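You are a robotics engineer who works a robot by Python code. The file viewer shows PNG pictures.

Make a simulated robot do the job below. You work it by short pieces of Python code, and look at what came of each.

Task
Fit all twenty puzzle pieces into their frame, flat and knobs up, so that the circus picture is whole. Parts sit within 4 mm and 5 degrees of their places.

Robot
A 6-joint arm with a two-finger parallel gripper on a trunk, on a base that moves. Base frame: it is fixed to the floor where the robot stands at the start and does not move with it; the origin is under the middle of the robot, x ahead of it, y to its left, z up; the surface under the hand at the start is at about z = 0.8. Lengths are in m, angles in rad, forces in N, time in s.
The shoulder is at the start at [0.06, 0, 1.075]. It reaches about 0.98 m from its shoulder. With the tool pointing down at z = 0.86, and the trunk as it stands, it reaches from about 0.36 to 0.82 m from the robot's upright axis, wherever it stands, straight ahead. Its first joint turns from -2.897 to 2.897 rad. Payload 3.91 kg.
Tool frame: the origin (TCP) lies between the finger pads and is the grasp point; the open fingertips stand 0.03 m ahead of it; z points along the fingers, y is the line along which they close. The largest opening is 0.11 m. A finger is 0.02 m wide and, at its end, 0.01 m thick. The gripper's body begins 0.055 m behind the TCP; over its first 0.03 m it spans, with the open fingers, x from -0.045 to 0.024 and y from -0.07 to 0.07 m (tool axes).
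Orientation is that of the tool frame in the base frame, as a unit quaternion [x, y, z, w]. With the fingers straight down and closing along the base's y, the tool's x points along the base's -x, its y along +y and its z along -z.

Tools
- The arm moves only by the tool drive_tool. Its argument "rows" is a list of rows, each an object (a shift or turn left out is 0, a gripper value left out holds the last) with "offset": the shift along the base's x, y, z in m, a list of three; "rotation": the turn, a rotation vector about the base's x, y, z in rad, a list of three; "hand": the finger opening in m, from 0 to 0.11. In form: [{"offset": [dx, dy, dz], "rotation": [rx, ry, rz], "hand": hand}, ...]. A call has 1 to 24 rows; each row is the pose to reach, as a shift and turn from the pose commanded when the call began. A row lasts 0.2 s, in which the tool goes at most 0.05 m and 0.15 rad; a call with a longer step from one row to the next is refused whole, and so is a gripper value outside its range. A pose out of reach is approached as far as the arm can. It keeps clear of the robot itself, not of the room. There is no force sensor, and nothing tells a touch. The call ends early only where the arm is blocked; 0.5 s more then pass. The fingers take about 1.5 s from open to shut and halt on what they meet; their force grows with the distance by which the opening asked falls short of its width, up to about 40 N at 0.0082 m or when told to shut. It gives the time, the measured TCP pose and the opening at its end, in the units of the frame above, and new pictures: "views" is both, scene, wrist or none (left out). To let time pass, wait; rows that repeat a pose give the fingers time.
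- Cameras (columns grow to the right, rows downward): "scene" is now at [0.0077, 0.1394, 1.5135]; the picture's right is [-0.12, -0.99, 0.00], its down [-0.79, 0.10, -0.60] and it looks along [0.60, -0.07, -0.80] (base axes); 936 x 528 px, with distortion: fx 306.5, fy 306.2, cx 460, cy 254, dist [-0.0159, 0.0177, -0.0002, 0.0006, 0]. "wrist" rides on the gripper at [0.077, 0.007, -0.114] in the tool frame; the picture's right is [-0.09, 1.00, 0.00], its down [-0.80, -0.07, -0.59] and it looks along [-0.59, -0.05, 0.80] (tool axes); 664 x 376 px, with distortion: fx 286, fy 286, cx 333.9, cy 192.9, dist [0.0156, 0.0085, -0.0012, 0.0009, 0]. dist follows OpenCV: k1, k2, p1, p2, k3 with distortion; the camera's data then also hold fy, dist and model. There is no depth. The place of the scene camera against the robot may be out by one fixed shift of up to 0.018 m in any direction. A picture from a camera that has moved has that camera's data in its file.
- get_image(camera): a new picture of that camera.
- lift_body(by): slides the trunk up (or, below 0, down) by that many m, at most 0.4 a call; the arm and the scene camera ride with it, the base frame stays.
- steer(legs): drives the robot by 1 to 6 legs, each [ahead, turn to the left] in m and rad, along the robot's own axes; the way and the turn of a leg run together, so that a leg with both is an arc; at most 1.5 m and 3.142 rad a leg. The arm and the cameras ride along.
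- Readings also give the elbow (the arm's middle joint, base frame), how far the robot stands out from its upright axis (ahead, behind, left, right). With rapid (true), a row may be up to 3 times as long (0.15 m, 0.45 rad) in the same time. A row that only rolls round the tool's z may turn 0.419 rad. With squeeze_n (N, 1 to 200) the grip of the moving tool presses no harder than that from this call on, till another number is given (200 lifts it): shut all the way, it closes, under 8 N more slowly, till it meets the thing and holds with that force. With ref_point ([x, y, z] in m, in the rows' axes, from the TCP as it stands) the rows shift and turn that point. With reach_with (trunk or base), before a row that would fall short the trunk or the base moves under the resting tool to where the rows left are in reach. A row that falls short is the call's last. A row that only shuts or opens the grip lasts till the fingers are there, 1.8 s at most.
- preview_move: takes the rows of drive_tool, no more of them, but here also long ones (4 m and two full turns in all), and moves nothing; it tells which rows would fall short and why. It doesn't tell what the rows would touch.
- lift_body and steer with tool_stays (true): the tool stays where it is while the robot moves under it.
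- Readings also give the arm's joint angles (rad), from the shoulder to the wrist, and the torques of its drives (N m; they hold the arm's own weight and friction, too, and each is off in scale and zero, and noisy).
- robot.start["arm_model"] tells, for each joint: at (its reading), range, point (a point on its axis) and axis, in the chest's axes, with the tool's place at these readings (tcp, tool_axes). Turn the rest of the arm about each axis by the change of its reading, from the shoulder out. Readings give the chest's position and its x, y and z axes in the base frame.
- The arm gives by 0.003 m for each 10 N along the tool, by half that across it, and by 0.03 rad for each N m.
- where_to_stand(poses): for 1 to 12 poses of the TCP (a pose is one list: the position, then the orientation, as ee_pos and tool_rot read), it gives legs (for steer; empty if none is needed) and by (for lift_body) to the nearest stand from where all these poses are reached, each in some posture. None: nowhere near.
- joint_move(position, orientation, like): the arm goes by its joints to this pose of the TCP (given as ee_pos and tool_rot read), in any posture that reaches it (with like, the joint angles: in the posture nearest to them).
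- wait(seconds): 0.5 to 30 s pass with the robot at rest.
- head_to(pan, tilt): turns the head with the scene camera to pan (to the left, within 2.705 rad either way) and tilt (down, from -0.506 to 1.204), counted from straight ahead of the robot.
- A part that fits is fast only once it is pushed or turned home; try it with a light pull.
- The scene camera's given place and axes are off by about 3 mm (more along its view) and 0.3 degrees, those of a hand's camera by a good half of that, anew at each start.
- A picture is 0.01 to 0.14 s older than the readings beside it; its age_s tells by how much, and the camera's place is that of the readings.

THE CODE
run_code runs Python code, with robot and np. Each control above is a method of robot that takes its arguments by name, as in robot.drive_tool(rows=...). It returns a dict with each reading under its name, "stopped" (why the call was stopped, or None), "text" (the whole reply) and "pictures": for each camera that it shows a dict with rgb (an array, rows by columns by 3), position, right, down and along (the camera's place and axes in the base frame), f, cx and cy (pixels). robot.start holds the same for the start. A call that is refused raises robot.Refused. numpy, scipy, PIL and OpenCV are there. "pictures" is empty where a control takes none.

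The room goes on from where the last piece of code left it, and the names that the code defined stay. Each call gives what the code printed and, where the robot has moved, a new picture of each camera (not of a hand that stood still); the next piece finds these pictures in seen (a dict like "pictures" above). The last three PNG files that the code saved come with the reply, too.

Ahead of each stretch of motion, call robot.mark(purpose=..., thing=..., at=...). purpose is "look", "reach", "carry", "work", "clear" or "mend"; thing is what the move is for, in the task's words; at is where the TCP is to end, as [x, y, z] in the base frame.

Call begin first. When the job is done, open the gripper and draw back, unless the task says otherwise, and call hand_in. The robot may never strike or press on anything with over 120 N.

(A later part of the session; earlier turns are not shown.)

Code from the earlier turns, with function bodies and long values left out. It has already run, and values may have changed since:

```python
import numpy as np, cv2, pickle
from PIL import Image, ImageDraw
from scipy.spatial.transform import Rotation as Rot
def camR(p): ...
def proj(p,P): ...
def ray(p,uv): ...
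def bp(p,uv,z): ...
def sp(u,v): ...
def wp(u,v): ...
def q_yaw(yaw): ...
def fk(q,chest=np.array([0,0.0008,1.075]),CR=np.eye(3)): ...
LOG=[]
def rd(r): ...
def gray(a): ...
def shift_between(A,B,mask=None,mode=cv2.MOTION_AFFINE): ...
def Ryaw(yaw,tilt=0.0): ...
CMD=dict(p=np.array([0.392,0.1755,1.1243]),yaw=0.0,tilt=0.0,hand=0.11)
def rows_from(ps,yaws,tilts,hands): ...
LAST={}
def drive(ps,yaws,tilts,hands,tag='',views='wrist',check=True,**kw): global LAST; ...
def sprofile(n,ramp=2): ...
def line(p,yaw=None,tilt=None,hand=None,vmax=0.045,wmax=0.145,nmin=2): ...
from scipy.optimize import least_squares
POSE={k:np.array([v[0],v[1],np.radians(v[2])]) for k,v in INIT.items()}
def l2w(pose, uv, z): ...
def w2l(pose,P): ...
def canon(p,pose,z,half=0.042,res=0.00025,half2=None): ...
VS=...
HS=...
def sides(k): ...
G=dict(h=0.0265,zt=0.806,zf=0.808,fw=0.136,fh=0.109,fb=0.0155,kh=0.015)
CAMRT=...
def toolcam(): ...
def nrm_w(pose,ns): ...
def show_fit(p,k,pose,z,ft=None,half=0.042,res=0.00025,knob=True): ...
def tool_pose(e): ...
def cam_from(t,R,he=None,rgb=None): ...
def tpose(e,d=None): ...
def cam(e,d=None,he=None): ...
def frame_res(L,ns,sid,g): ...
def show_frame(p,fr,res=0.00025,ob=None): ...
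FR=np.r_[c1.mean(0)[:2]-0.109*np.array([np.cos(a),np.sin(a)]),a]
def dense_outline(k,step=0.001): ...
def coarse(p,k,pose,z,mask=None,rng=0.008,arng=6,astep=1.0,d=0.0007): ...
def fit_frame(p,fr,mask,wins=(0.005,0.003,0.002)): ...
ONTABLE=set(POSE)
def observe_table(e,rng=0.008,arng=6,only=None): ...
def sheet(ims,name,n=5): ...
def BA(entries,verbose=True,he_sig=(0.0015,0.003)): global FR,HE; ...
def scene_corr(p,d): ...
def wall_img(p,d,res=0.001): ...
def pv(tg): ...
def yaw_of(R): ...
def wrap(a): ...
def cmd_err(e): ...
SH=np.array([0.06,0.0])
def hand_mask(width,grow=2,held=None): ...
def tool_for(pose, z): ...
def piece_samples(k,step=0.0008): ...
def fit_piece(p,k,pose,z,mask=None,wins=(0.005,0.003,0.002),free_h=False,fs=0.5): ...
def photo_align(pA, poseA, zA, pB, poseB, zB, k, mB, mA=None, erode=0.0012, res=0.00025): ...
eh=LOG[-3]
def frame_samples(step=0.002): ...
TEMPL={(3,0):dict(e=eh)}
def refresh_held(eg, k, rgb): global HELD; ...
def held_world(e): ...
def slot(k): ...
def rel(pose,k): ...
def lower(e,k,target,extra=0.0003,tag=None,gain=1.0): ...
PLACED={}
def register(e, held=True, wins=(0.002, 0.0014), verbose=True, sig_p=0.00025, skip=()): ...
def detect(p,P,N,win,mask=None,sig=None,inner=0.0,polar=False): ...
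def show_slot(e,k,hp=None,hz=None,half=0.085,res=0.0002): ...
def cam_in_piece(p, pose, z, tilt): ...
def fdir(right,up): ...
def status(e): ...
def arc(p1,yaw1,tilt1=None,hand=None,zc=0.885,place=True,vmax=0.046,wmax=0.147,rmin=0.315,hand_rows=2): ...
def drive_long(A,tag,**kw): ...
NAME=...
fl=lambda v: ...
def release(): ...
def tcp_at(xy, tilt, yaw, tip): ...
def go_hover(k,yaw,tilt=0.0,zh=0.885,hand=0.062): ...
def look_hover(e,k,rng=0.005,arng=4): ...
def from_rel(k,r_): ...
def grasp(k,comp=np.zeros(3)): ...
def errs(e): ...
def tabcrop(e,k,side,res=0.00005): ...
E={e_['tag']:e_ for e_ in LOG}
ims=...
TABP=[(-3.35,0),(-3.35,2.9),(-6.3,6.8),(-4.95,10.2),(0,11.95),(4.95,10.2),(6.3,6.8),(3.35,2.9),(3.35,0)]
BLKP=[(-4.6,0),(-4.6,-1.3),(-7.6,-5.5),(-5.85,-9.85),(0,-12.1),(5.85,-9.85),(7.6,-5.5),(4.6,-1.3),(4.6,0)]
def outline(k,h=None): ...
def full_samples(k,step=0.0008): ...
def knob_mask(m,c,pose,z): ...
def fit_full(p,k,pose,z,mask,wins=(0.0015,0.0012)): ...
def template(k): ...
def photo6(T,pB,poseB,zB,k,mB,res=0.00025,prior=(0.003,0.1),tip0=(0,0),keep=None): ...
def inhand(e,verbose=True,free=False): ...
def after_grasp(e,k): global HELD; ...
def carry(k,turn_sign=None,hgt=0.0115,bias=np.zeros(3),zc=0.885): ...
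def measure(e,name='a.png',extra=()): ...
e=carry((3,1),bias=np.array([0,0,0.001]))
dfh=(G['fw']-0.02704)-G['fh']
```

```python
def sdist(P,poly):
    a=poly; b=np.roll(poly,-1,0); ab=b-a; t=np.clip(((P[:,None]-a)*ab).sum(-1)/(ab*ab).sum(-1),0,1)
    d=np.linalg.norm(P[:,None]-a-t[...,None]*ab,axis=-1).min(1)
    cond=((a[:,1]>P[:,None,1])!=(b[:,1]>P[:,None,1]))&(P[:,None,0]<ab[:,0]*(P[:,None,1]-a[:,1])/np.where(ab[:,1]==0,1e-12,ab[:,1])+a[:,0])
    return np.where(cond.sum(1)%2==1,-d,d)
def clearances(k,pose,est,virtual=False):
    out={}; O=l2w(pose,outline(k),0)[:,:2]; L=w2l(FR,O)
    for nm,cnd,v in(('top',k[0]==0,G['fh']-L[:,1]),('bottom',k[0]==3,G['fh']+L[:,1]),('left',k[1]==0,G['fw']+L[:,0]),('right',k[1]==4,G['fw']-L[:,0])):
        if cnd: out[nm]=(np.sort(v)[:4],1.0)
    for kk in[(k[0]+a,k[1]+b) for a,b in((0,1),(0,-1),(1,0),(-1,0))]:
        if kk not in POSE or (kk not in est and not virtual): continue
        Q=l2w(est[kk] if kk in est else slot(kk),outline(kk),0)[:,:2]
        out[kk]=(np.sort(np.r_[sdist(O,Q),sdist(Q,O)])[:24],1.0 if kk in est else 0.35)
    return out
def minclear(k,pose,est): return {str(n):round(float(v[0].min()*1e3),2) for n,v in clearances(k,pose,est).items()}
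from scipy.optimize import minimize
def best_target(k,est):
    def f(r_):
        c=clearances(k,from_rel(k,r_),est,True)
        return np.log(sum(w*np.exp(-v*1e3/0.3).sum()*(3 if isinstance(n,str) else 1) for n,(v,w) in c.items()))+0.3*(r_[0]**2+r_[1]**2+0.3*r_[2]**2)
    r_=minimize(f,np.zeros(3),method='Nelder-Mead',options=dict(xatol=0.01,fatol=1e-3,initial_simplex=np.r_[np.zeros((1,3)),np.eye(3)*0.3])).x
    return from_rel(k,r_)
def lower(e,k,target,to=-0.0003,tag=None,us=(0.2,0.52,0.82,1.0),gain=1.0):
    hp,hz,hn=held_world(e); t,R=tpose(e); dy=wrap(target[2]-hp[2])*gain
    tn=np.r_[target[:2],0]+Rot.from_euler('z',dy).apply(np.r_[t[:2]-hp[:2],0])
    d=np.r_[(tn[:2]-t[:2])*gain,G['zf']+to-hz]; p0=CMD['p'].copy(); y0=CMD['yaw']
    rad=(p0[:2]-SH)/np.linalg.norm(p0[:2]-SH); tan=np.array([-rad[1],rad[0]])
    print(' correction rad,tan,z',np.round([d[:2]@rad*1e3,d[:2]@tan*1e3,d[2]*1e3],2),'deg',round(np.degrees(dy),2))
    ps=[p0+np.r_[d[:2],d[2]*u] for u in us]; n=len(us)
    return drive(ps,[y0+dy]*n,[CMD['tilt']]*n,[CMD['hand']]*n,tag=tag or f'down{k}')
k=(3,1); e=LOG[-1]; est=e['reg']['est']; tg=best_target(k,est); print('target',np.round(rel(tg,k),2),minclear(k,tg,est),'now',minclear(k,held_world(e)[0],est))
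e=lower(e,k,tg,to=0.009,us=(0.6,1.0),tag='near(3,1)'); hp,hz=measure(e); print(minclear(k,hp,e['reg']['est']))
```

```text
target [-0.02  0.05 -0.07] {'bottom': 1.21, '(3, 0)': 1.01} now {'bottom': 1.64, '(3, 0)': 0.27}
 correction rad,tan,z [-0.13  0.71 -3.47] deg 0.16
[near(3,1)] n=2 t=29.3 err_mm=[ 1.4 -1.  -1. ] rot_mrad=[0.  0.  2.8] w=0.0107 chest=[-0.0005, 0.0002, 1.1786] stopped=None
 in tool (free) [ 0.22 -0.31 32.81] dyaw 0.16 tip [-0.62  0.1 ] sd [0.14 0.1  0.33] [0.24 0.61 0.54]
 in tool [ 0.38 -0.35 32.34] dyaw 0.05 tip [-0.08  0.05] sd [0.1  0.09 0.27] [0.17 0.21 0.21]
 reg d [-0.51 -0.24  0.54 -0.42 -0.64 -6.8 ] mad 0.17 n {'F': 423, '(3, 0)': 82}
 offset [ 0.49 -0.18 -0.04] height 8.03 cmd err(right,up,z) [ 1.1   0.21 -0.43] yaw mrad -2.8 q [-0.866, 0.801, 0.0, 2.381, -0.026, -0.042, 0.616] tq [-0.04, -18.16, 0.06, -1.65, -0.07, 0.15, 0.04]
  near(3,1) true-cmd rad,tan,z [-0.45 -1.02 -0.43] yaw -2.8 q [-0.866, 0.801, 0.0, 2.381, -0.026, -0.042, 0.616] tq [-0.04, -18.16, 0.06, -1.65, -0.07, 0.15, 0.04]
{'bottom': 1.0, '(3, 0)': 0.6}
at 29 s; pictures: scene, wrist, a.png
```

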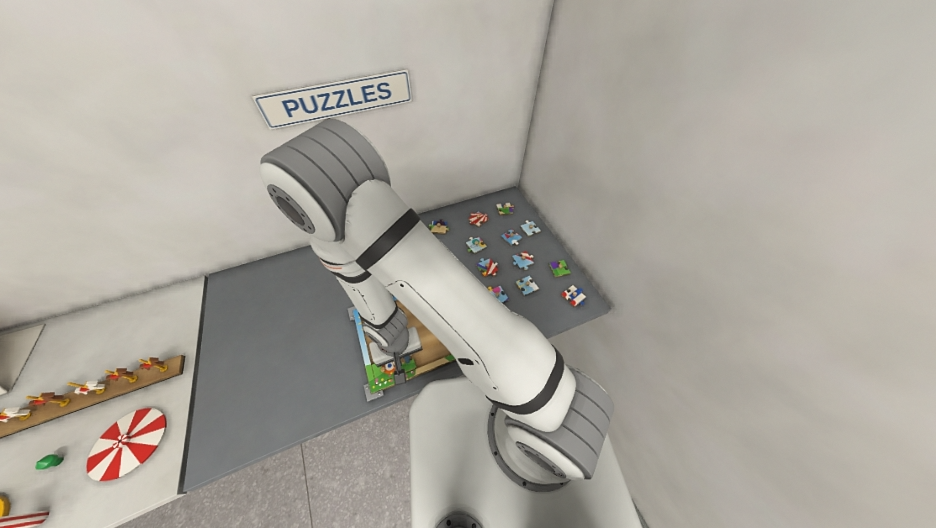

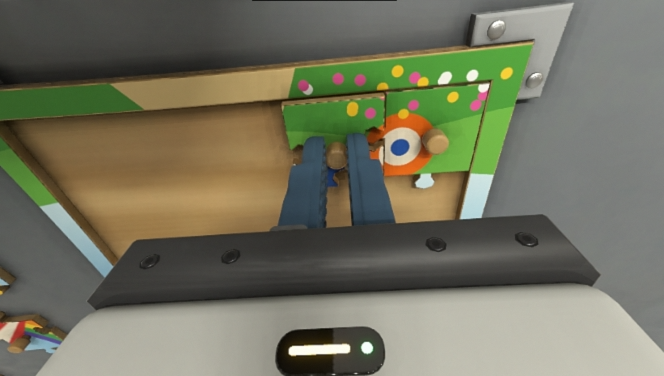

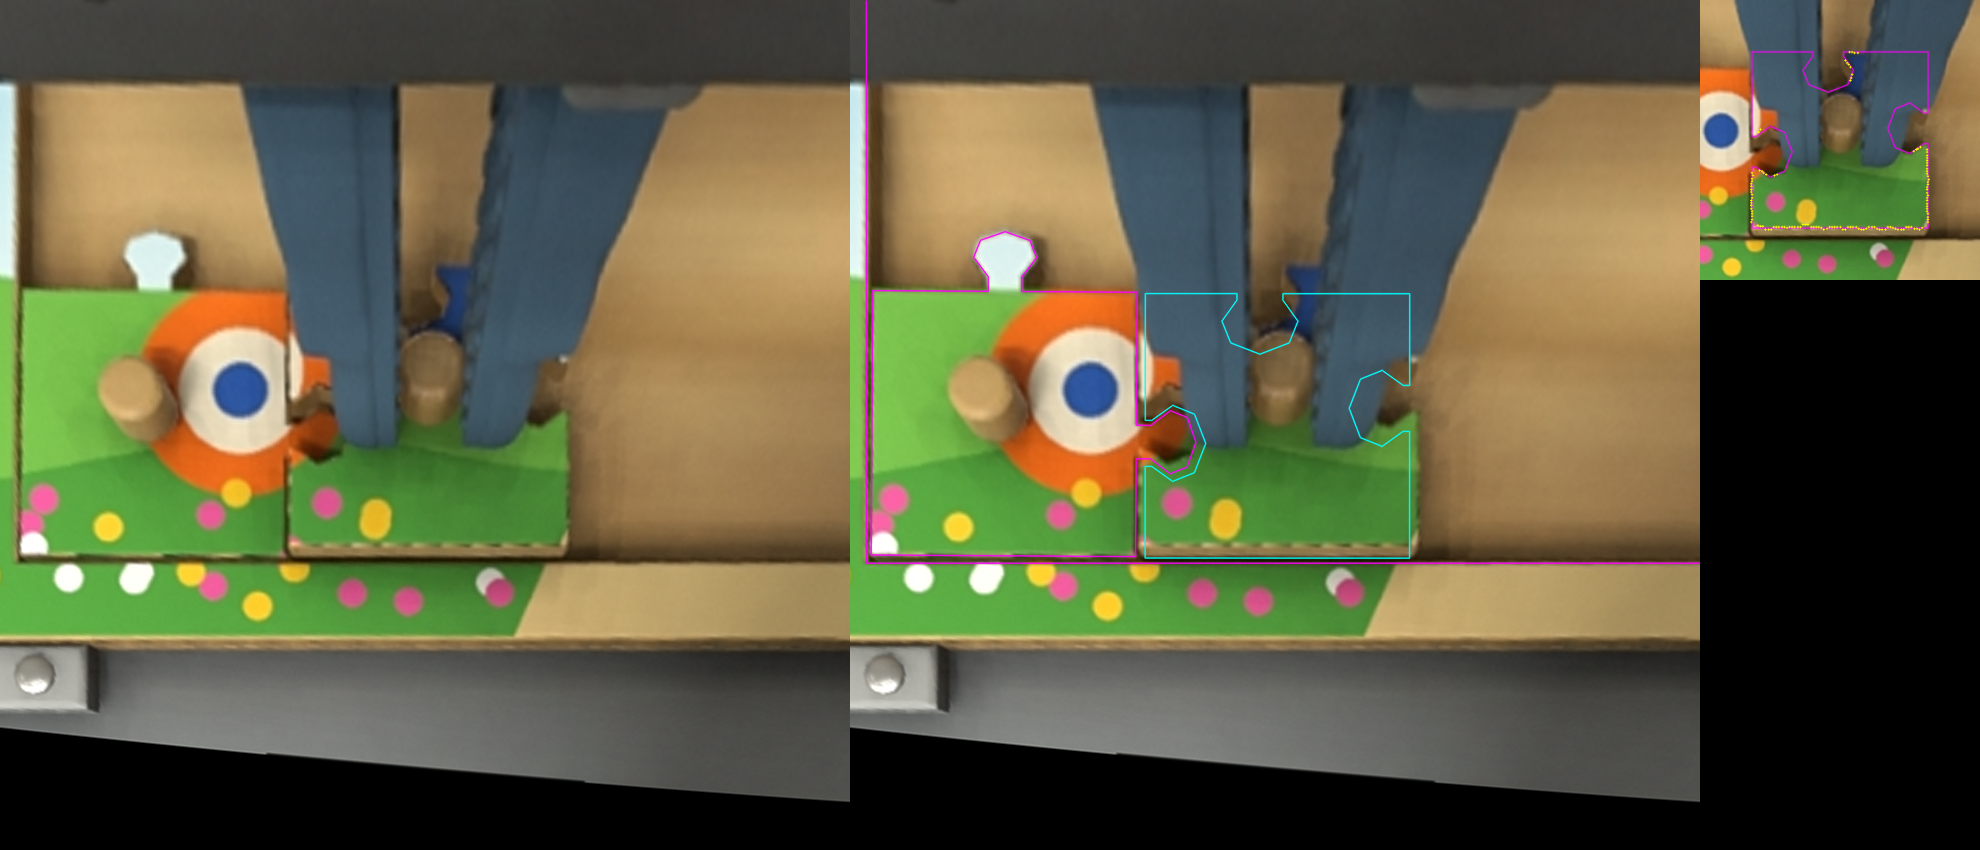

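```python
e2=dict(tag='near2',r=LOG[-1]['r'],cmd=LOG[-1]['cmd'],pic=robot.get_image(camera='wrist')['pictures']['wrist'])
print(e2['pic']['position'],LOG[-1]['pic']['position'],e2['pic']['right'],LOG[-1]['pic']['right'],e2['pic']['age_s'],LOG[-1]['pic']['age_s'])
hp,hz=measure(e2); print(minclear(k,hp,e2['reg']['est']))
for e_ in LOG[-4:]:
    Rc=Rot.from_matrix((CAMRT.T@camR(e_['pic'])).T); Re=Rot.from_quat(e_['r']['tool_rot']); Rcmd=Ryaw(e_['cmd']['yaw'])
    t,Rf,_=fk(e_['r']['joint angles'],np.array(e_['r']['chest position']))
    print(e_['tag'],'cam',np.round((Rc*Rcmd.inv()).as_rotvec()*1e3,1),'ee',np.round((Re*Rcmd.inv()).as_rotvec()*1e3,1),'fk',np.round((Rot.from_matrix(Rf)*Rcmd.inv()).as_rotvec()*1e3,1),'vision',np.round((tpose(e_)[1]*Rcmd.inv()).as_rotvec()*1e3,1),'fk pos',np.round((t-e_['cmd']['p'])*1e3,1))
```

```text
[0.2011 0.2414 0.9646] [0.2011 0.2414 0.9646] [-0.1876  0.9822  0.0025] [-0.1876  0.9822  0.0025] 0.095 0.095
 in tool (free) [ 0.22 -0.3  32.8 ] dyaw 0.13 tip [-0.64  0.09] sd [0.14 0.1  0.33] [0.24 0.61 0.54]
 in tool [ 0.35 -0.34 32.37] dyaw 0.03 tip [-0.08  0.04] sd [0.1  0.09 0.27] [0.17 0.21 0.21]
 reg d [-0.51 -0.25  0.54 -0.42 -0.63 -6.8 ] mad 0.17 n {'F': 423, '(3, 0)': 82}
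 offset [ 0.48 -0.15 -0.01] height 7.99 cmd err(right,up,z) [ 1.1   0.2  -0.43] yaw mrad -2.8 q [-0.866, 0.801, 0.0, 2.381, -0.026, -0.042, 0.616] tq [-0.04, -18.16, 0.06, -1.65, -0.07, 0.15, 0.04]
  near2 true-cmd rad,tan,z [-0.45 -1.02 -0.43] yaw -2.8 q [-0.866, 0.801, 0.0, 2.381, -0.026, -0.042, 0.616] tq [-0.04, -18.16, 0.06, -1.65, -0.07, 0.15, 0.04]
{'bottom': 1.04, '(3, 0)': 0.62}
hover(3, 1) cam [3.2 3.8 1.9] ee [3.9 1.  2.7] fk [4.8 3.5 1.6] vision [3.  2.5 1.5] fk pos [ 1.  -1.4  0.5]
grasp(3, 1) cam [ 1.4 -0.2  0.8] ee [ 2.9 -3.4  0.7] fk [ 3.  -2.6  0.5] vision [ 1.6 -1.6  0.8] fk pos [ 0.1 -0.3  0.7]
over(3, 1) cam [ 1.7  5.4 -1.8] ee [ 1.2  6.2 -0.3] fk [ 0.4  6.6 -0.3] vision [ 0.8  4.9 -2.3] fk pos [ 0.2 -0.2  1.5]
near(3,1) cam [ 3.1 -0.4  4.7] ee [0.  0.  2.8] fk [ 1.8 -0.2  4. ] vision [ 1.6 -0.9 -2.8] fk pos [ 0.6 -0.1  1.6]
at 29 s; pictures: a.png
```

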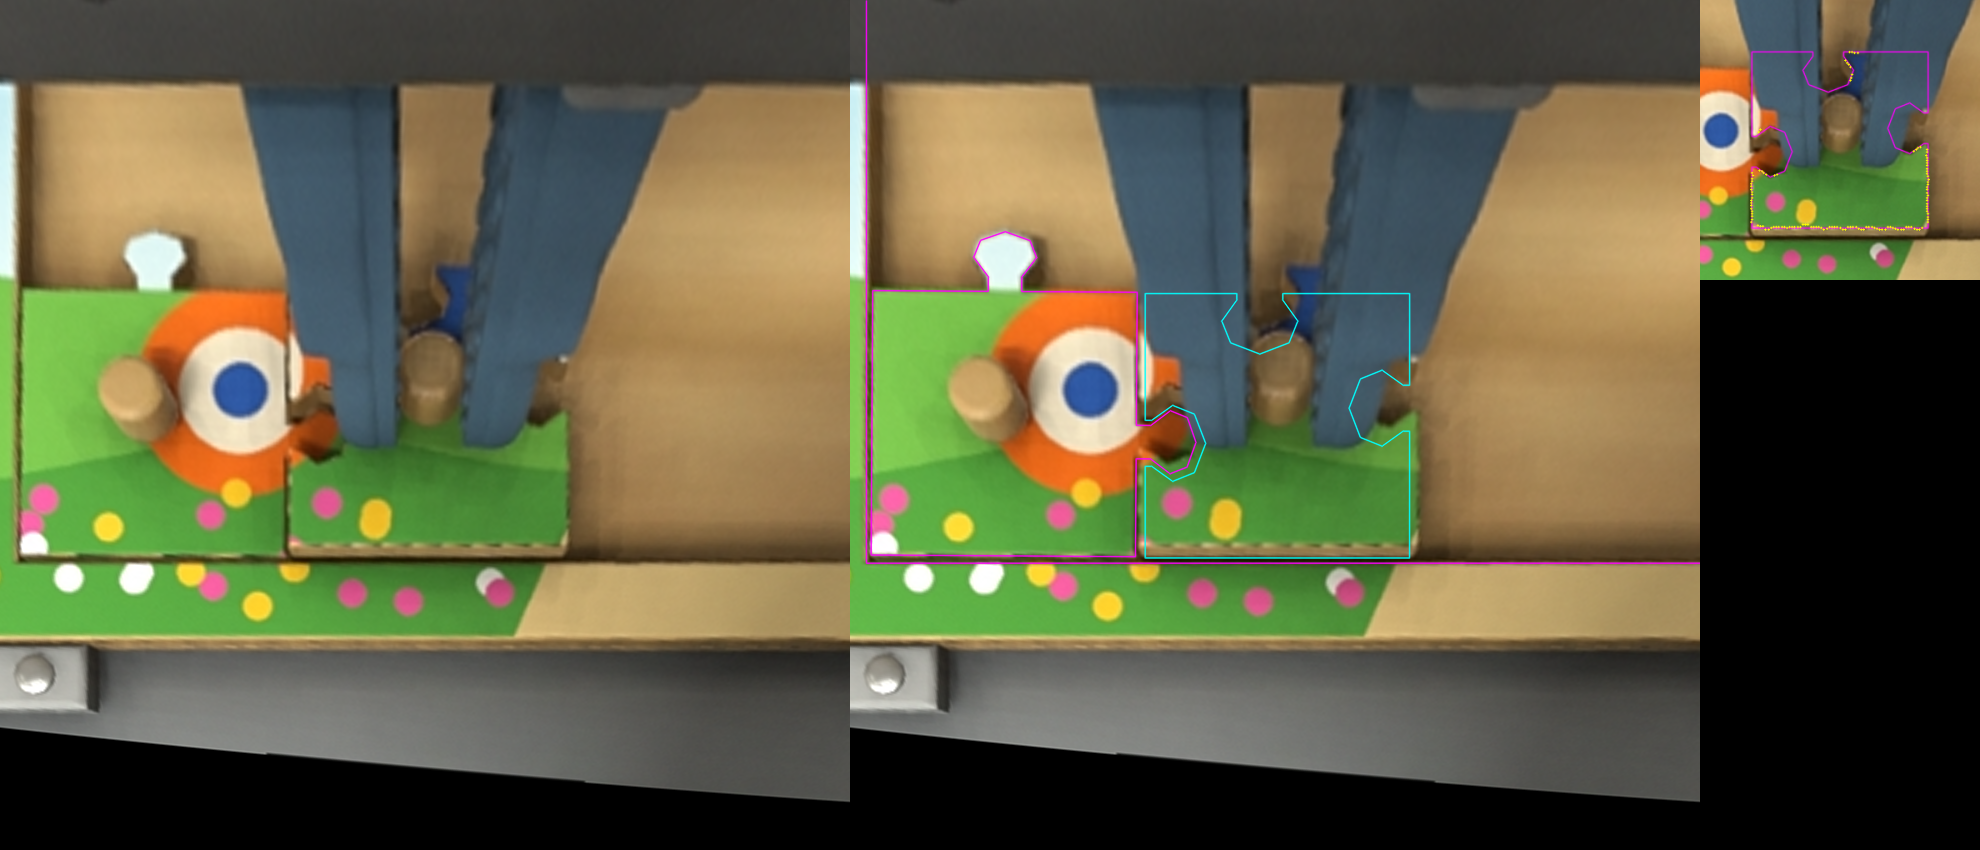

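```python
def settle(tag):
    global LAST
    r=robot.wait(seconds=0.5); LAST=r
    e=dict(tag=tag,r=rd(r),cmd=dict(CMD),pic=robot.get_image(camera='wrist')['pictures']['wrist']); LOG.append(e)
    print(f"[{tag}] t={r['time']} err_mm={np.round((np.array(r['ee_pos'])-CMD['p'])*1e3,1)} rot_mrad={np.round((Rot.from_quat(r['tool_rot'])*Ryaw(CMD['yaw'],CMD['tilt']).inv()).as_rotvec()*1e3,1)}")
    return e
e=settle('rest(3,1)'); hp,hz=measure(e); print(minclear(k,hp,e['reg']['est']))
```

```text
[rest(3,1)] t=29.8 err_mm=[ 1.6 -0.9 -1. ] rot_mrad=[0.  0.  2.8]
 in tool (free) [ 0.15 -0.31 32.96] dyaw 0.04 tip [-0.48  0.04] sd [0.14 0.1  0.33] [0.24 0.61 0.54]
 in tool [ 0.34 -0.35 32.42] dyaw -0.03 tip [-0.07  0.04] sd [0.1  0.09 0.27] [0.17 0.21 0.21]
 reg d [-0.24  0.27  0.71 -0.77 -0.89 -1.92] mad 0.15 n {'F': 449, '(3, 0)': 83}
 offset [0.06 0.44 0.23] height 8.15 cmd err(right,up,z) [ 0.66  0.78 -0.23] yaw mrad 2.0 q [-0.866, 0.801, 0.0, 2.381, -0.026, -0.042, 0.618] tq [-0.44, -17.49, 0.07, -1.65, -0.03, 0.08, 0.11]
  rest(3,1) true-cmd rad,tan,z [ 0.27 -0.98 -0.23] yaw 2.0 q [-0.866, 0.801, 0.0, 2.381, -0.026, -0.042, 0.618] tq [-0.44, -17.49, 0.07, -1.65, -0.03, 0.08, 0.11]
{'bottom': 1.53, '(3, 0)': 0.72}
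at 30 s; pictures: scene, wrist, a.png
```

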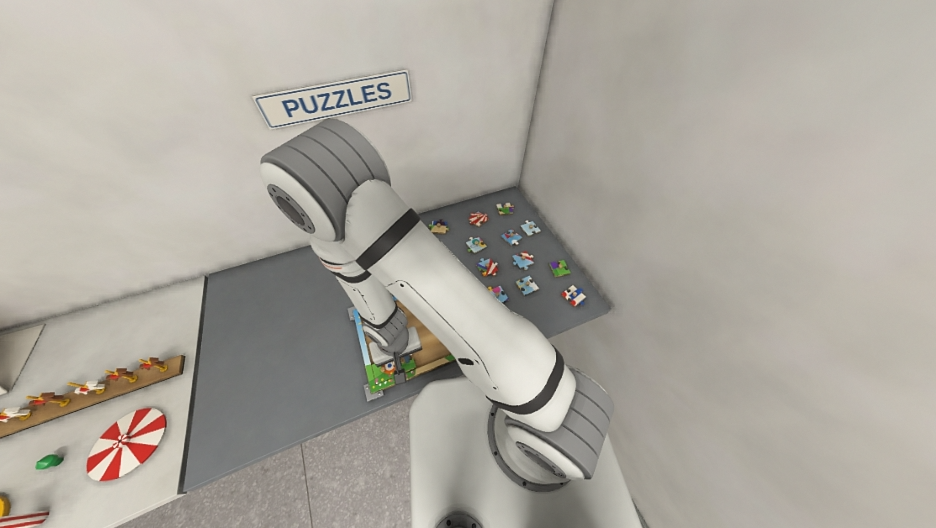

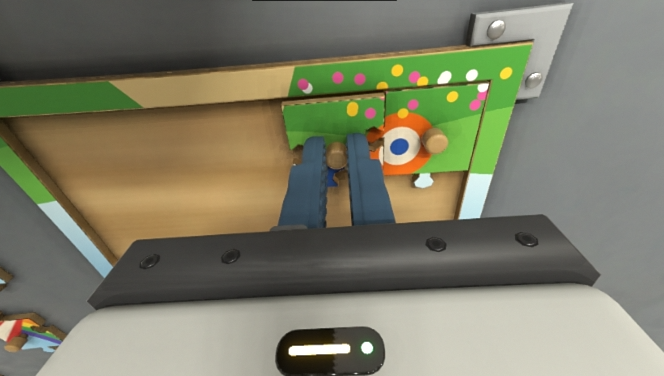

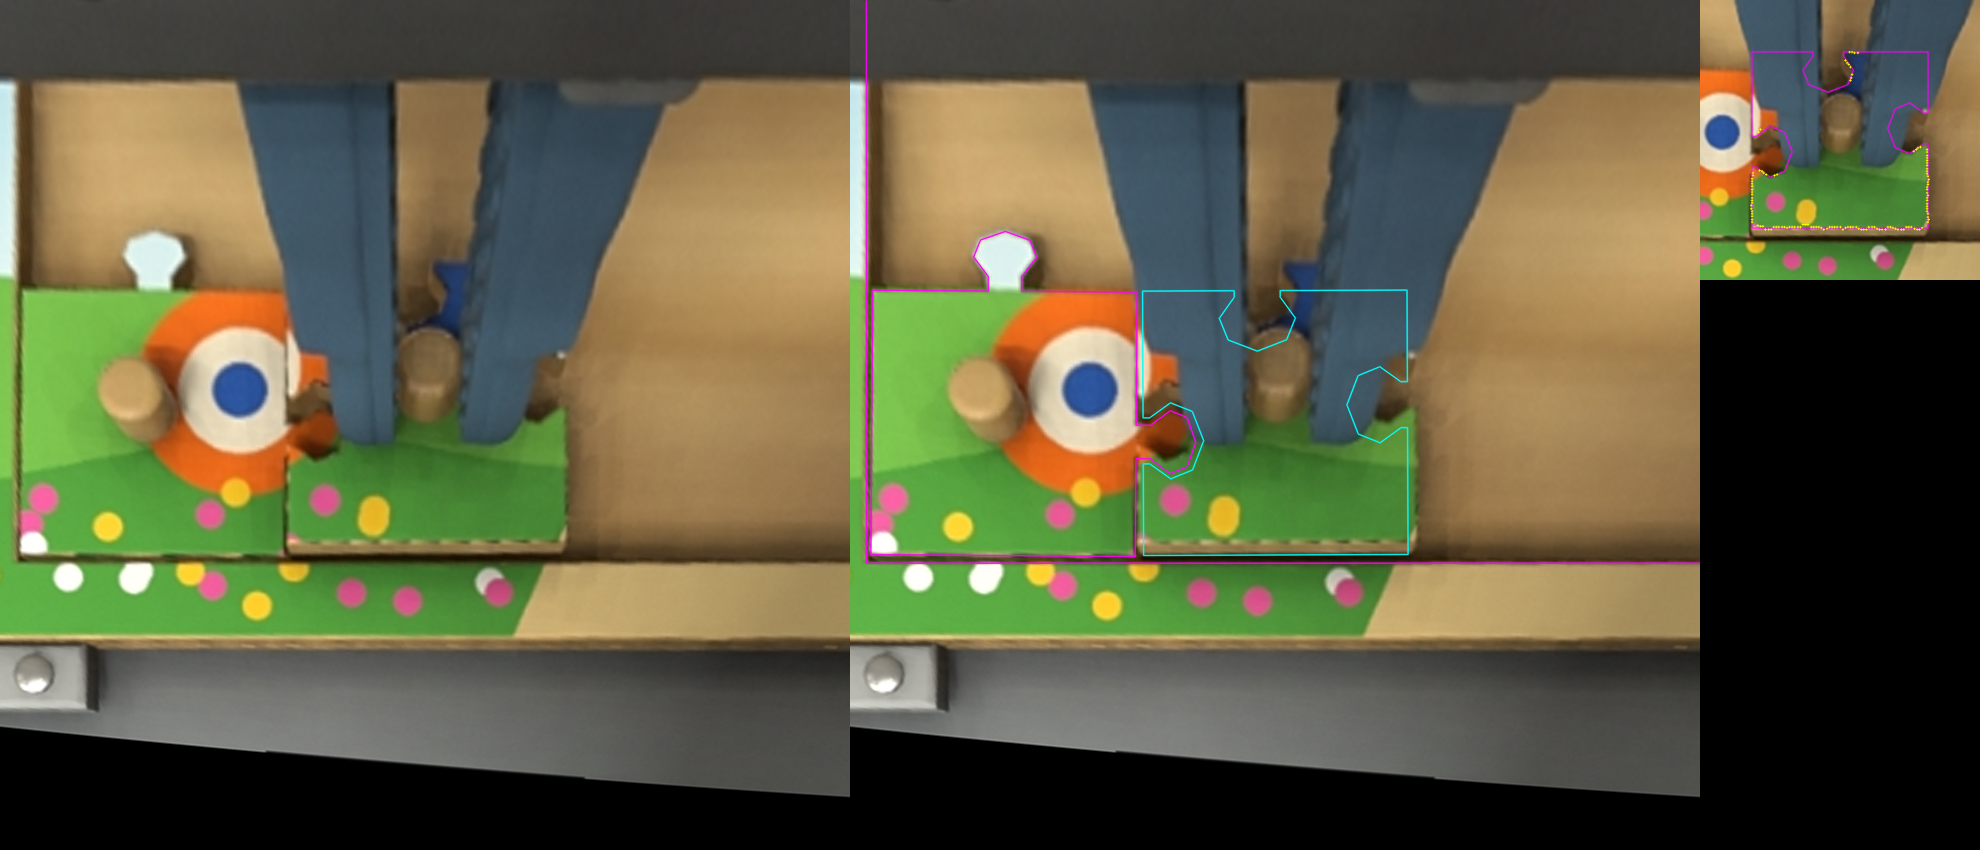

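```python
def seat(e,k,gain=0.7,to=-0.0004):
    est=e['reg']['est']; tg=best_target(k,est); print(' target',np.round(rel(tg,k),2),minclear(k,tg,est))
    return lower(e,k,tg,to=to,us=(0.12,0.3,0.58,0.85,1.0),gain=gain)
e=seat(LOG[-1],k); inhand(e,free=True); register(e); hp,hz=status(e); errs(e)
Image.fromarray(show_slot(e,k,hp)).save('a.png')
```

```text
target [-0.02  0.05 -0.08] {'bottom': 1.21, '(3, 0)': 1.03}
 correction rad,tan,z [-0.19  0.2  -8.55] deg -0.22
[down(3, 1)] n=5 t=30.9 err_mm=[-0.1  0.  -0.9] rot_mrad=[ 1.7  2.2 -1.2] w=0.0107 chest=[-0.0006, -0.0, 1.1787] stopped=None
 in tool (free) [ 0.39 -0.34 32.54] dyaw -0.01 tip [-1.13 -0.47] sd [0.14 0.1  0.33] [0.25 0.61 0.57]
 reg d [ 0.89 -0.34  0.95 -0.75 -0.79 -1.47] mad 0.15 n {'F': 399, '(3, 0)': 88}
 offset [-0.05  0.51 -0.26] height -0.2 cmd err(right,up,z) [ 0.6   1.14 -0.03] yaw mrad -2.8 q [-0.866, 0.827, 0.0, 2.372, -0.021, -0.058, 0.621] tq [-1.01, -15.72, 0.6, -1.09, -0.05, 0.12, 0.03]
  down(3, 1) true-cmd rad,tan,z [ 0.6  -1.14 -0.03] yaw -2.8 q [-0.866, 0.827, 0.0, 2.372, -0.021, -0.058, 0.621] tq [-1.01, -15.72, 0.6, -1.09, -0.05, 0.12, 0.03]
at 31 s; pictures: scene, wrist, a.png
```

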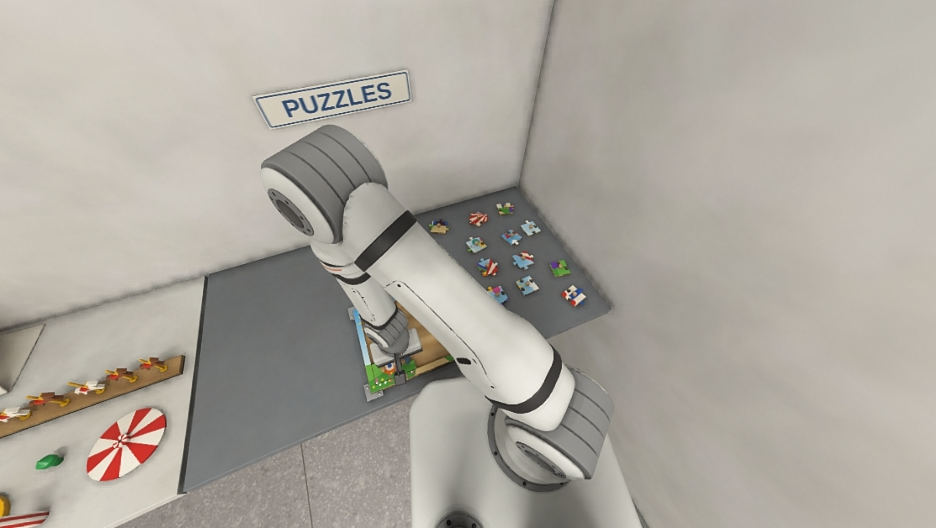

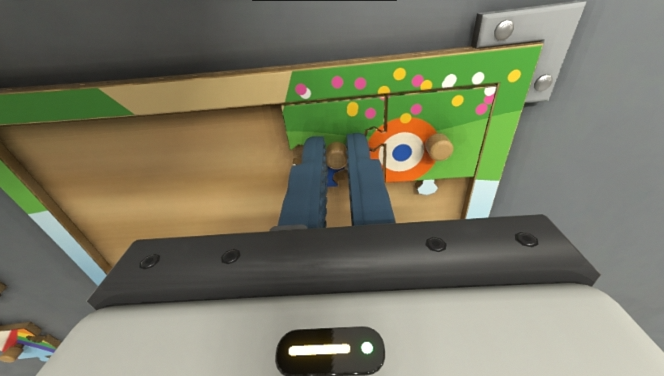

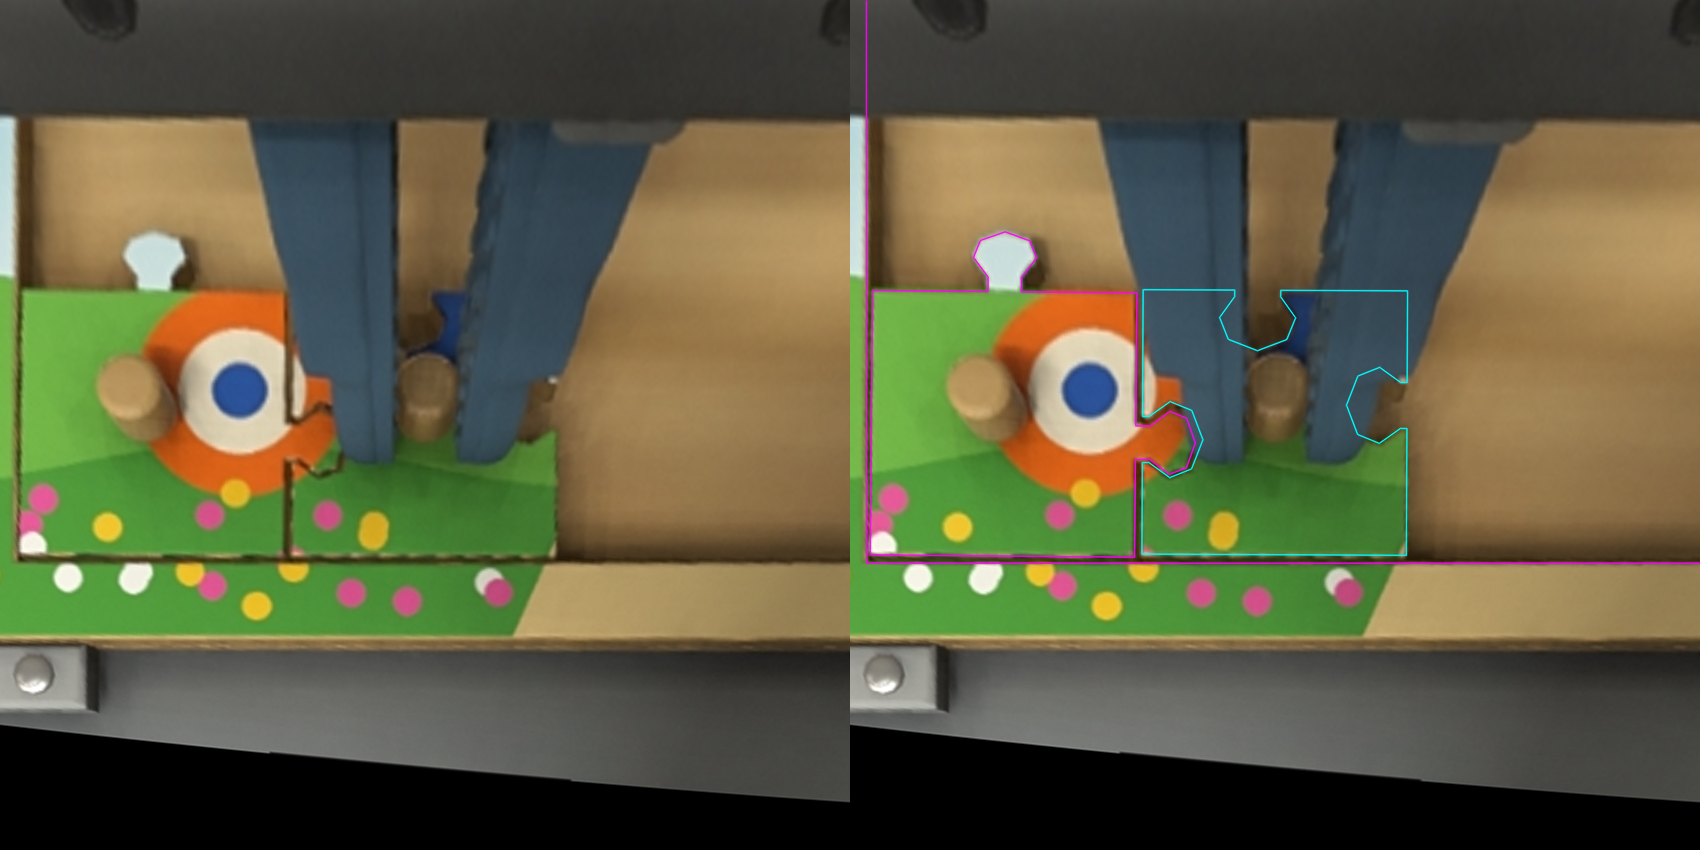

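```python
def release(name='a.png'):
    k=HELD['k']; robot.mark(purpose='clear',thing=NAME[k],at=fl(CMD['p']+[0,0,0.035]))
    hp,hz,hn=held_world(LOG[-1])
    e=drive([CMD['p']],[CMD['yaw']],[CMD['tilt']],[0.024],tag=f'open{k}',check=False)
    register(e,verbose=True); m=hand_mask(e['r']['width'])
    x,sd=photo6(template(k),cam(e),hp,G['zf'],k,m)
    x2,sd2=photo6(template(k),cam(e),hp,G['zf'],k,m,prior=(0.0001,0.002))
    print(' released: offset',np.round(rel(x2[:3],k),2),'free fit',np.round(rel(x[:3],k),2),'height',round((x[3]-G['zf'])*1e3,2),'tip',np.round(np.degrees(x[4:]),2)); errs(e)
    PLACED.update({kk:e['reg']['est'][kk] for kk in e['reg']['ks']}); PLACED[k]=x2[:3].copy()
    Image.fromarray(show_slot(e,k,PLACED[k])).save(name)
    return e,x
TIP=0.004
e,x=release()
assert abs(x[3]-G['zf'])<0.0015
k=(3,2); e=go_hover(k,POSE[k][2]); sheet(look_hover(e,k),'b.png')
```

```text
[open(3, 1)] n=1 t=31.7 err_mm=[ 0.6 -1.7 -2. ] rot_mrad=[ 1.7  2.2 -1.2] w=0.0236 chest=[-0.0005, 0.0002, 1.1786] stopped=None
 reg d [ 0.51  1.04  0.78 -0.07 -0.72 -0.91] mad 0.15 n {'F': 397, '(3, 0)': 85}
 released: offset [-0.01  0.28 -0.68] free fit [-0.07  0.46 -0.52] height -0.38 tip [ 0.91 -0.41]
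  open(3, 1) true-cmd rad,tan,z [-0.03 -0.6  -1.47] yaw -3.4 q [-0.867, 0.831, 0.0, 2.374, -0.021, -0.063, 0.621] tq [0.53, -17.4, 0.5, -1.12, -0.06, 0.0, 0.12]
[hover(3, 2)] n=16 t=35.4 err_mm=[1.2 0.4 0.6] rot_mrad=[ 0.   0.  -0.4] w=0.0616 chest=[-0.0003, 0.0002, 1.1786] stopped=None
  hover(3, 2) (0, 0) [750.8 275.8] 185.9 mad 0.04 [15, 20, 44, 61] sc 82 ppm 1.91
  hover(3, 2) (1, 2) [774.  -23.2] -52.7 mad 0.1 [39, 36, 38, 44] sc 67 ppm 1.11
  hover(3, 2) (3, 2) [751.3 125.2] -11.7 mad 0.11 [37, 44, 63, 40] sc 61 ppm 1.5
  hover(3, 2) (3, 3) [ 814.2 -130.2] 2.9 mad 0.15 [0, 30, 56, 12] sc 44 ppm 1.21
at 35 s; pictures: scene, wrist, a.png, b.png
```

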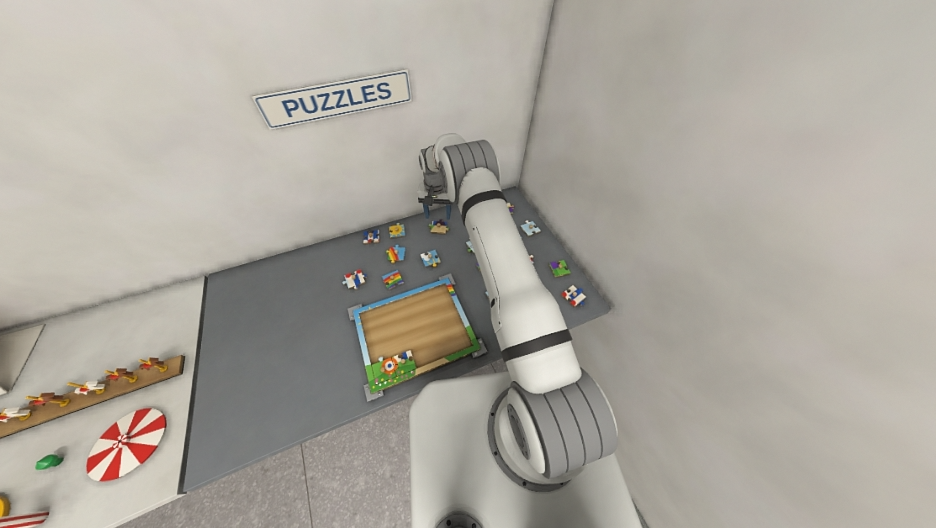

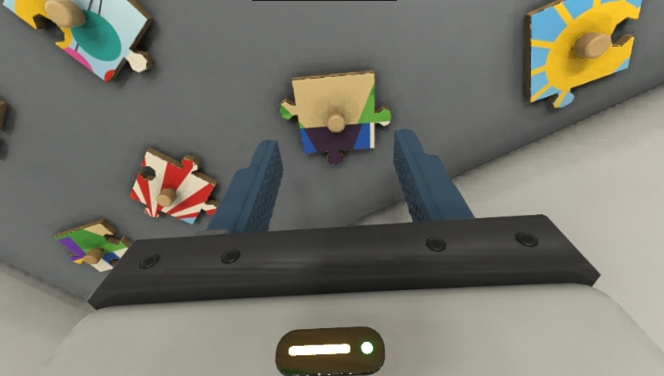

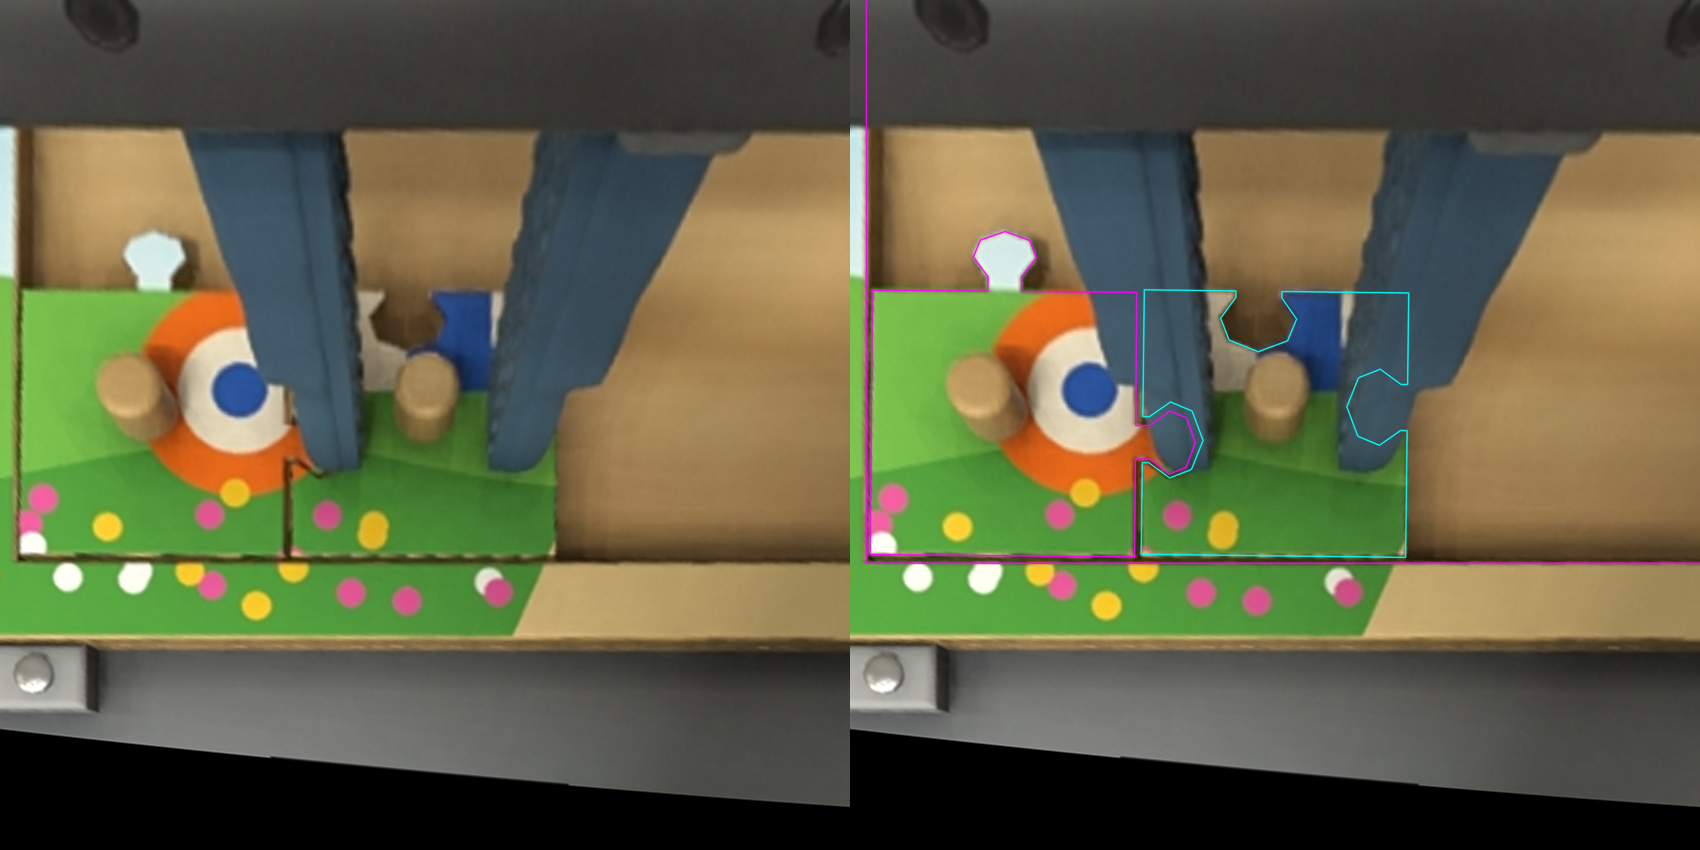

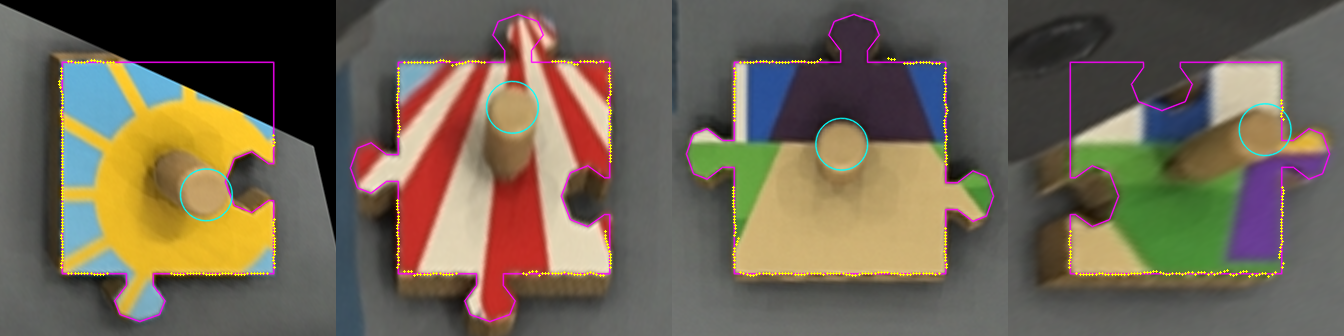

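```python
HS[(0,2)]=('D',7.04)
def adopt(e,ks):
    for kk in ks: POSE[kk]=e['obs'][('T',kk)]['pose'].copy()
def register(e,held=True,wins=(0.002,0.0014,0.0012),verbose=True,sig_p=0.00025,skip=()):
    m=hand_mask(e['r']['width'],held=HELD if held else None); e['d']=np.zeros(6); est={k:v.copy() for k,v in PLACED.items() if k not in skip}
    c=cam(e)
    for k in PLACED: m=knob_mask(m,c,PLACED[k],G['zf'])
    cam0=dict(toolcam(),right=np.array([1,0,0.]),down=np.array([0,1,0.]),along=np.array([0,0,1.]))
    fp,fn,fs=frame_samples(); last=list(PLACED)[-1] if PLACED else None
    for it,w in enumerate(wins):
        c=cam(e); obs=[]; sel=np.ones(len(fp),bool)
        if it==0:
            for k in est: sel&=~((fs<4)&(abs(w2l(est[k],l2w(FR,fp,0))).max(1)<0.030))
        uv,ok,st,ppm=detect(c,l2w(FR,fp,G['zf']),nrm_w(FR,fn),w+(0.0006 if it==0 else 0),m,inner=0.1); ok&=sel&(ppm>0.6)&(ppm<4)
        near=np.zeros(len(fp),bool)
        for k in est: near|=((fs<4)&(abs(w2l(est[k],l2w(FR,fp,0))).max(1)<0.030))
        if near.any() and it>0:
            uv2,ok2,_,_=detect(c,l2w(FR,fp[near],G['zf']),nrm_w(FR,fn[near]),w,m,inner=0.15,polar=True); uv[near]=uv2; ok[near]=ok2&(ppm[near]>0.9)&(ppm[near]<4)
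        if ok.sum(): obs.append(('F',ray(cam0,uv[ok]),fn[ok],fs[ok],ppm[ok],uv[ok]))
        for k in est:
            uv0=proj(c,np.r_[est[k][:2],G['zf']])
            if not(np.isfinite(uv0).all() and -60<uv0[0]<720 and -60<uv0[1]<270): continue
            pts,ns=full_samples(k,0.0016)
            uv,ok,st,ppm=detect(c,l2w(est[k],pts,G['zf']),nrm_w(est[k],ns),w,m,inner=0.15,polar=True); ok&=(ppm>0.8)&(ppm<4)
            if ok.sum()>8: obs.append((k,ray(cam0,uv[ok]),ns[ok],pts[ok],ppm[ok],uv[ok]))
        ks=[o[0] for o in obs if o[0]!='F']; sg=[np.array([1,1,25])*sig_p*(2 if k==last else 1) for k in ks]
        def resid(x,parts=False):
            c=cam(e,x[:6]); Rm=camR(c); out=[]
            for (k,D,ns,sid,ppm,_) in obs:
                D=D@Rm; Q=c['position']+D*((G['zf']-c['position'][2])/D[:,2])[:,None]
                rr=frame_res(w2l(FR,Q),ns,sid,G) if k=='F' else ((w2l(x[6+3*ks.index(k):9+3*ks.index(k)],Q)-sid)*ns).sum(1)
                out.append(rr*1e3 if parts else rr*1e3*np.minimum(ppm,1.8)/0.45)
            if parts: return out
            rr=np.concatenate(out); rr=np.sign(rr)*np.sqrt(np.log1p(rr**2))*0.6
            return np.r_[rr,x[:6]/np.array([7e-4,7e-4,6e-4,1.2e-3,1.2e-3,2.5e-3]),np.concatenate([np.zeros(0)]+[(x[6+3*i:9+3*i]-PLACED[k])/sg[i] for i,k in enumerate(ks)])]
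        x0=np.r_[e['d'],np.concatenate([np.zeros(0)]+[est[k] for k in ks])]
        sol=least_squares(resid,x0,x_scale=1e-3,max_nfev=20); e['d']=sol.x[:6]
        for i,k in enumerate(ks): est[k]=sol.x[6+3*i:9+3*i]
    parts=resid(sol.x,True); e['reg']=dict(obs=obs,est=est,ks=ks,parts=parts)
    if verbose:
        print(' reg d',np.round(e['d']*1e3,2),'mad',round(float(np.median(abs(np.concatenate(parts)))),2),'nF',sum(len(o[1]) for o in obs if o[0]=='F'),'| '+' '.join(f"{k[0]}{k[1]}:{np.round(rel(est[k],k),2).tolist()}" for k in ks))
    return est
def carry(k,turn_sign=None,hgt=0.0105,zc=0.885,bias=(0.0002,-0.0009,-0.0003)):
    # bias: the arm's usual shortfall (radial, tangential, z) after such a swing
    p1,dy=tool_for(slot(k),G['zf']+hgt)
    if turn_sign and np.sign(dy)!=turn_sign: dy+=turn_sign*2*np.pi
    rad=(p1[:2]-SH)/np.linalg.norm(p1[:2]-SH); tan=np.array([-rad[1],rad[0]])
    p1=p1-np.r_[rad*bias[0]+tan*bias[1],bias[2]]
    A=arc(p1,yaw_near(yaw_of(HELD['R']),CMD['yaw'])+dy,zc=zc)
    robot.mark(purpose='carry',thing=NAME[k],at=fl(p1-[0,0,hgt]))
    drive_long(A,tag=f'over{k}',views=None)
    return settle(f'rest{k}')
def yaw_near(y,ref): return ref+wrap(y-ref)
e=LOG[-1]; k=(3,2); adopt(e,[(3,2),(0,0),(1,2),(3,3)])
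e=grasp(k); im=after_grasp(e,k); errs(e)
assert 0.009<e['r']['width']<0.013
e=carry(k); hp,hz=measure(e); print(minclear(k,hp,e['reg']['est']))
```

```text
[grasp(3, 2)] n=6 t=38.0 err_mm=[-1.5  2.4 -1.6] rot_mrad=[-2.2 -1.8 -0.4] w=0.011 chest=[-0.0004, 0.0001, 1.1786] stopped=None
 in tool (free) [-0.65 -0.35 34.15] dyaw -0.01 tip [-0.01  0.18] sd [0.14 0.06 0.24] [0.23 0.51 0.3 ]
 in tool [-0.51 -0.34 33.89] dyaw -0.0 tip [-0.02  0.08] sd [0.12 0.06 0.21] [0.14 0.21 0.18]
 grasp: width 0.011 moved [-0.6   1.45] -0.07 z-zt -1.03
  grasp(3, 2) true-cmd rad,tan,z [-0.73  2.17 -1.64] yaw -1.3 q [-0.183, 1.281, 0.0, 0.988, -0.003, 0.873, 0.389] tq [-0.11, -28.6, 0.32, -7.74, 0.01, 0.02, 0.06]
[over(3, 2)] n=18 t=42.0 err_mm=[-1.2  0.4  1.4] rot_mrad=[ 1.4  4.2 -3. ] w=0.011 chest=[-0.0005, 0.0002, 1.1786] stopped=None
[rest(3, 2)] t=42.5 err_mm=[-1.   0.4  1.6] rot_mrad=[ 1.4  4.2 -3. ]
 in tool (free) [-0.63 -0.31 34.18] dyaw 0.16 tip [-0.21  0.6 ] sd [0.14 0.06 0.25] [0.22 0.48 0.28]
 in tool [-0.56 -0.3  34.03] dyaw 0.09 tip [-0.02  0.23] sd [0.12 0.06 0.2 ] [0.13 0.21 0.18]
 reg d [ 0.68 -0.67 -0.41  0.04  0.13  0.61] mad 0.13 nF 446 | 30:[-0.23, 0.37, -0.44] 31:[-0.02, 0.2, -0.4]
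 offset [-0.35 -1.46  0.02] height 11.29 cmd err(right,up,z) [ 0.56 -0.77  0.64] yaw mrad -1.3 q [-0.726, 0.785, 0.0, 2.466, -0.016, -0.11, 0.471] tq [0.25, -17.29, 0.56, -0.71, -0.06, 0.08, 0.04]
  rest(3, 2) true-cmd rad,tan,z [-0.94 -0.16  0.64] yaw -1.3 q [-0.726, 0.785, 0.0, 2.466, -0.016, -0.11, 0.471] tq [0.25, -17.29, 0.56, -0.71, -0.06, 0.08, 0.04]
{'bottom': -0.27, '(3, 1)': -0.4}
at 43 s; pictures: scene, wrist, a.png
```

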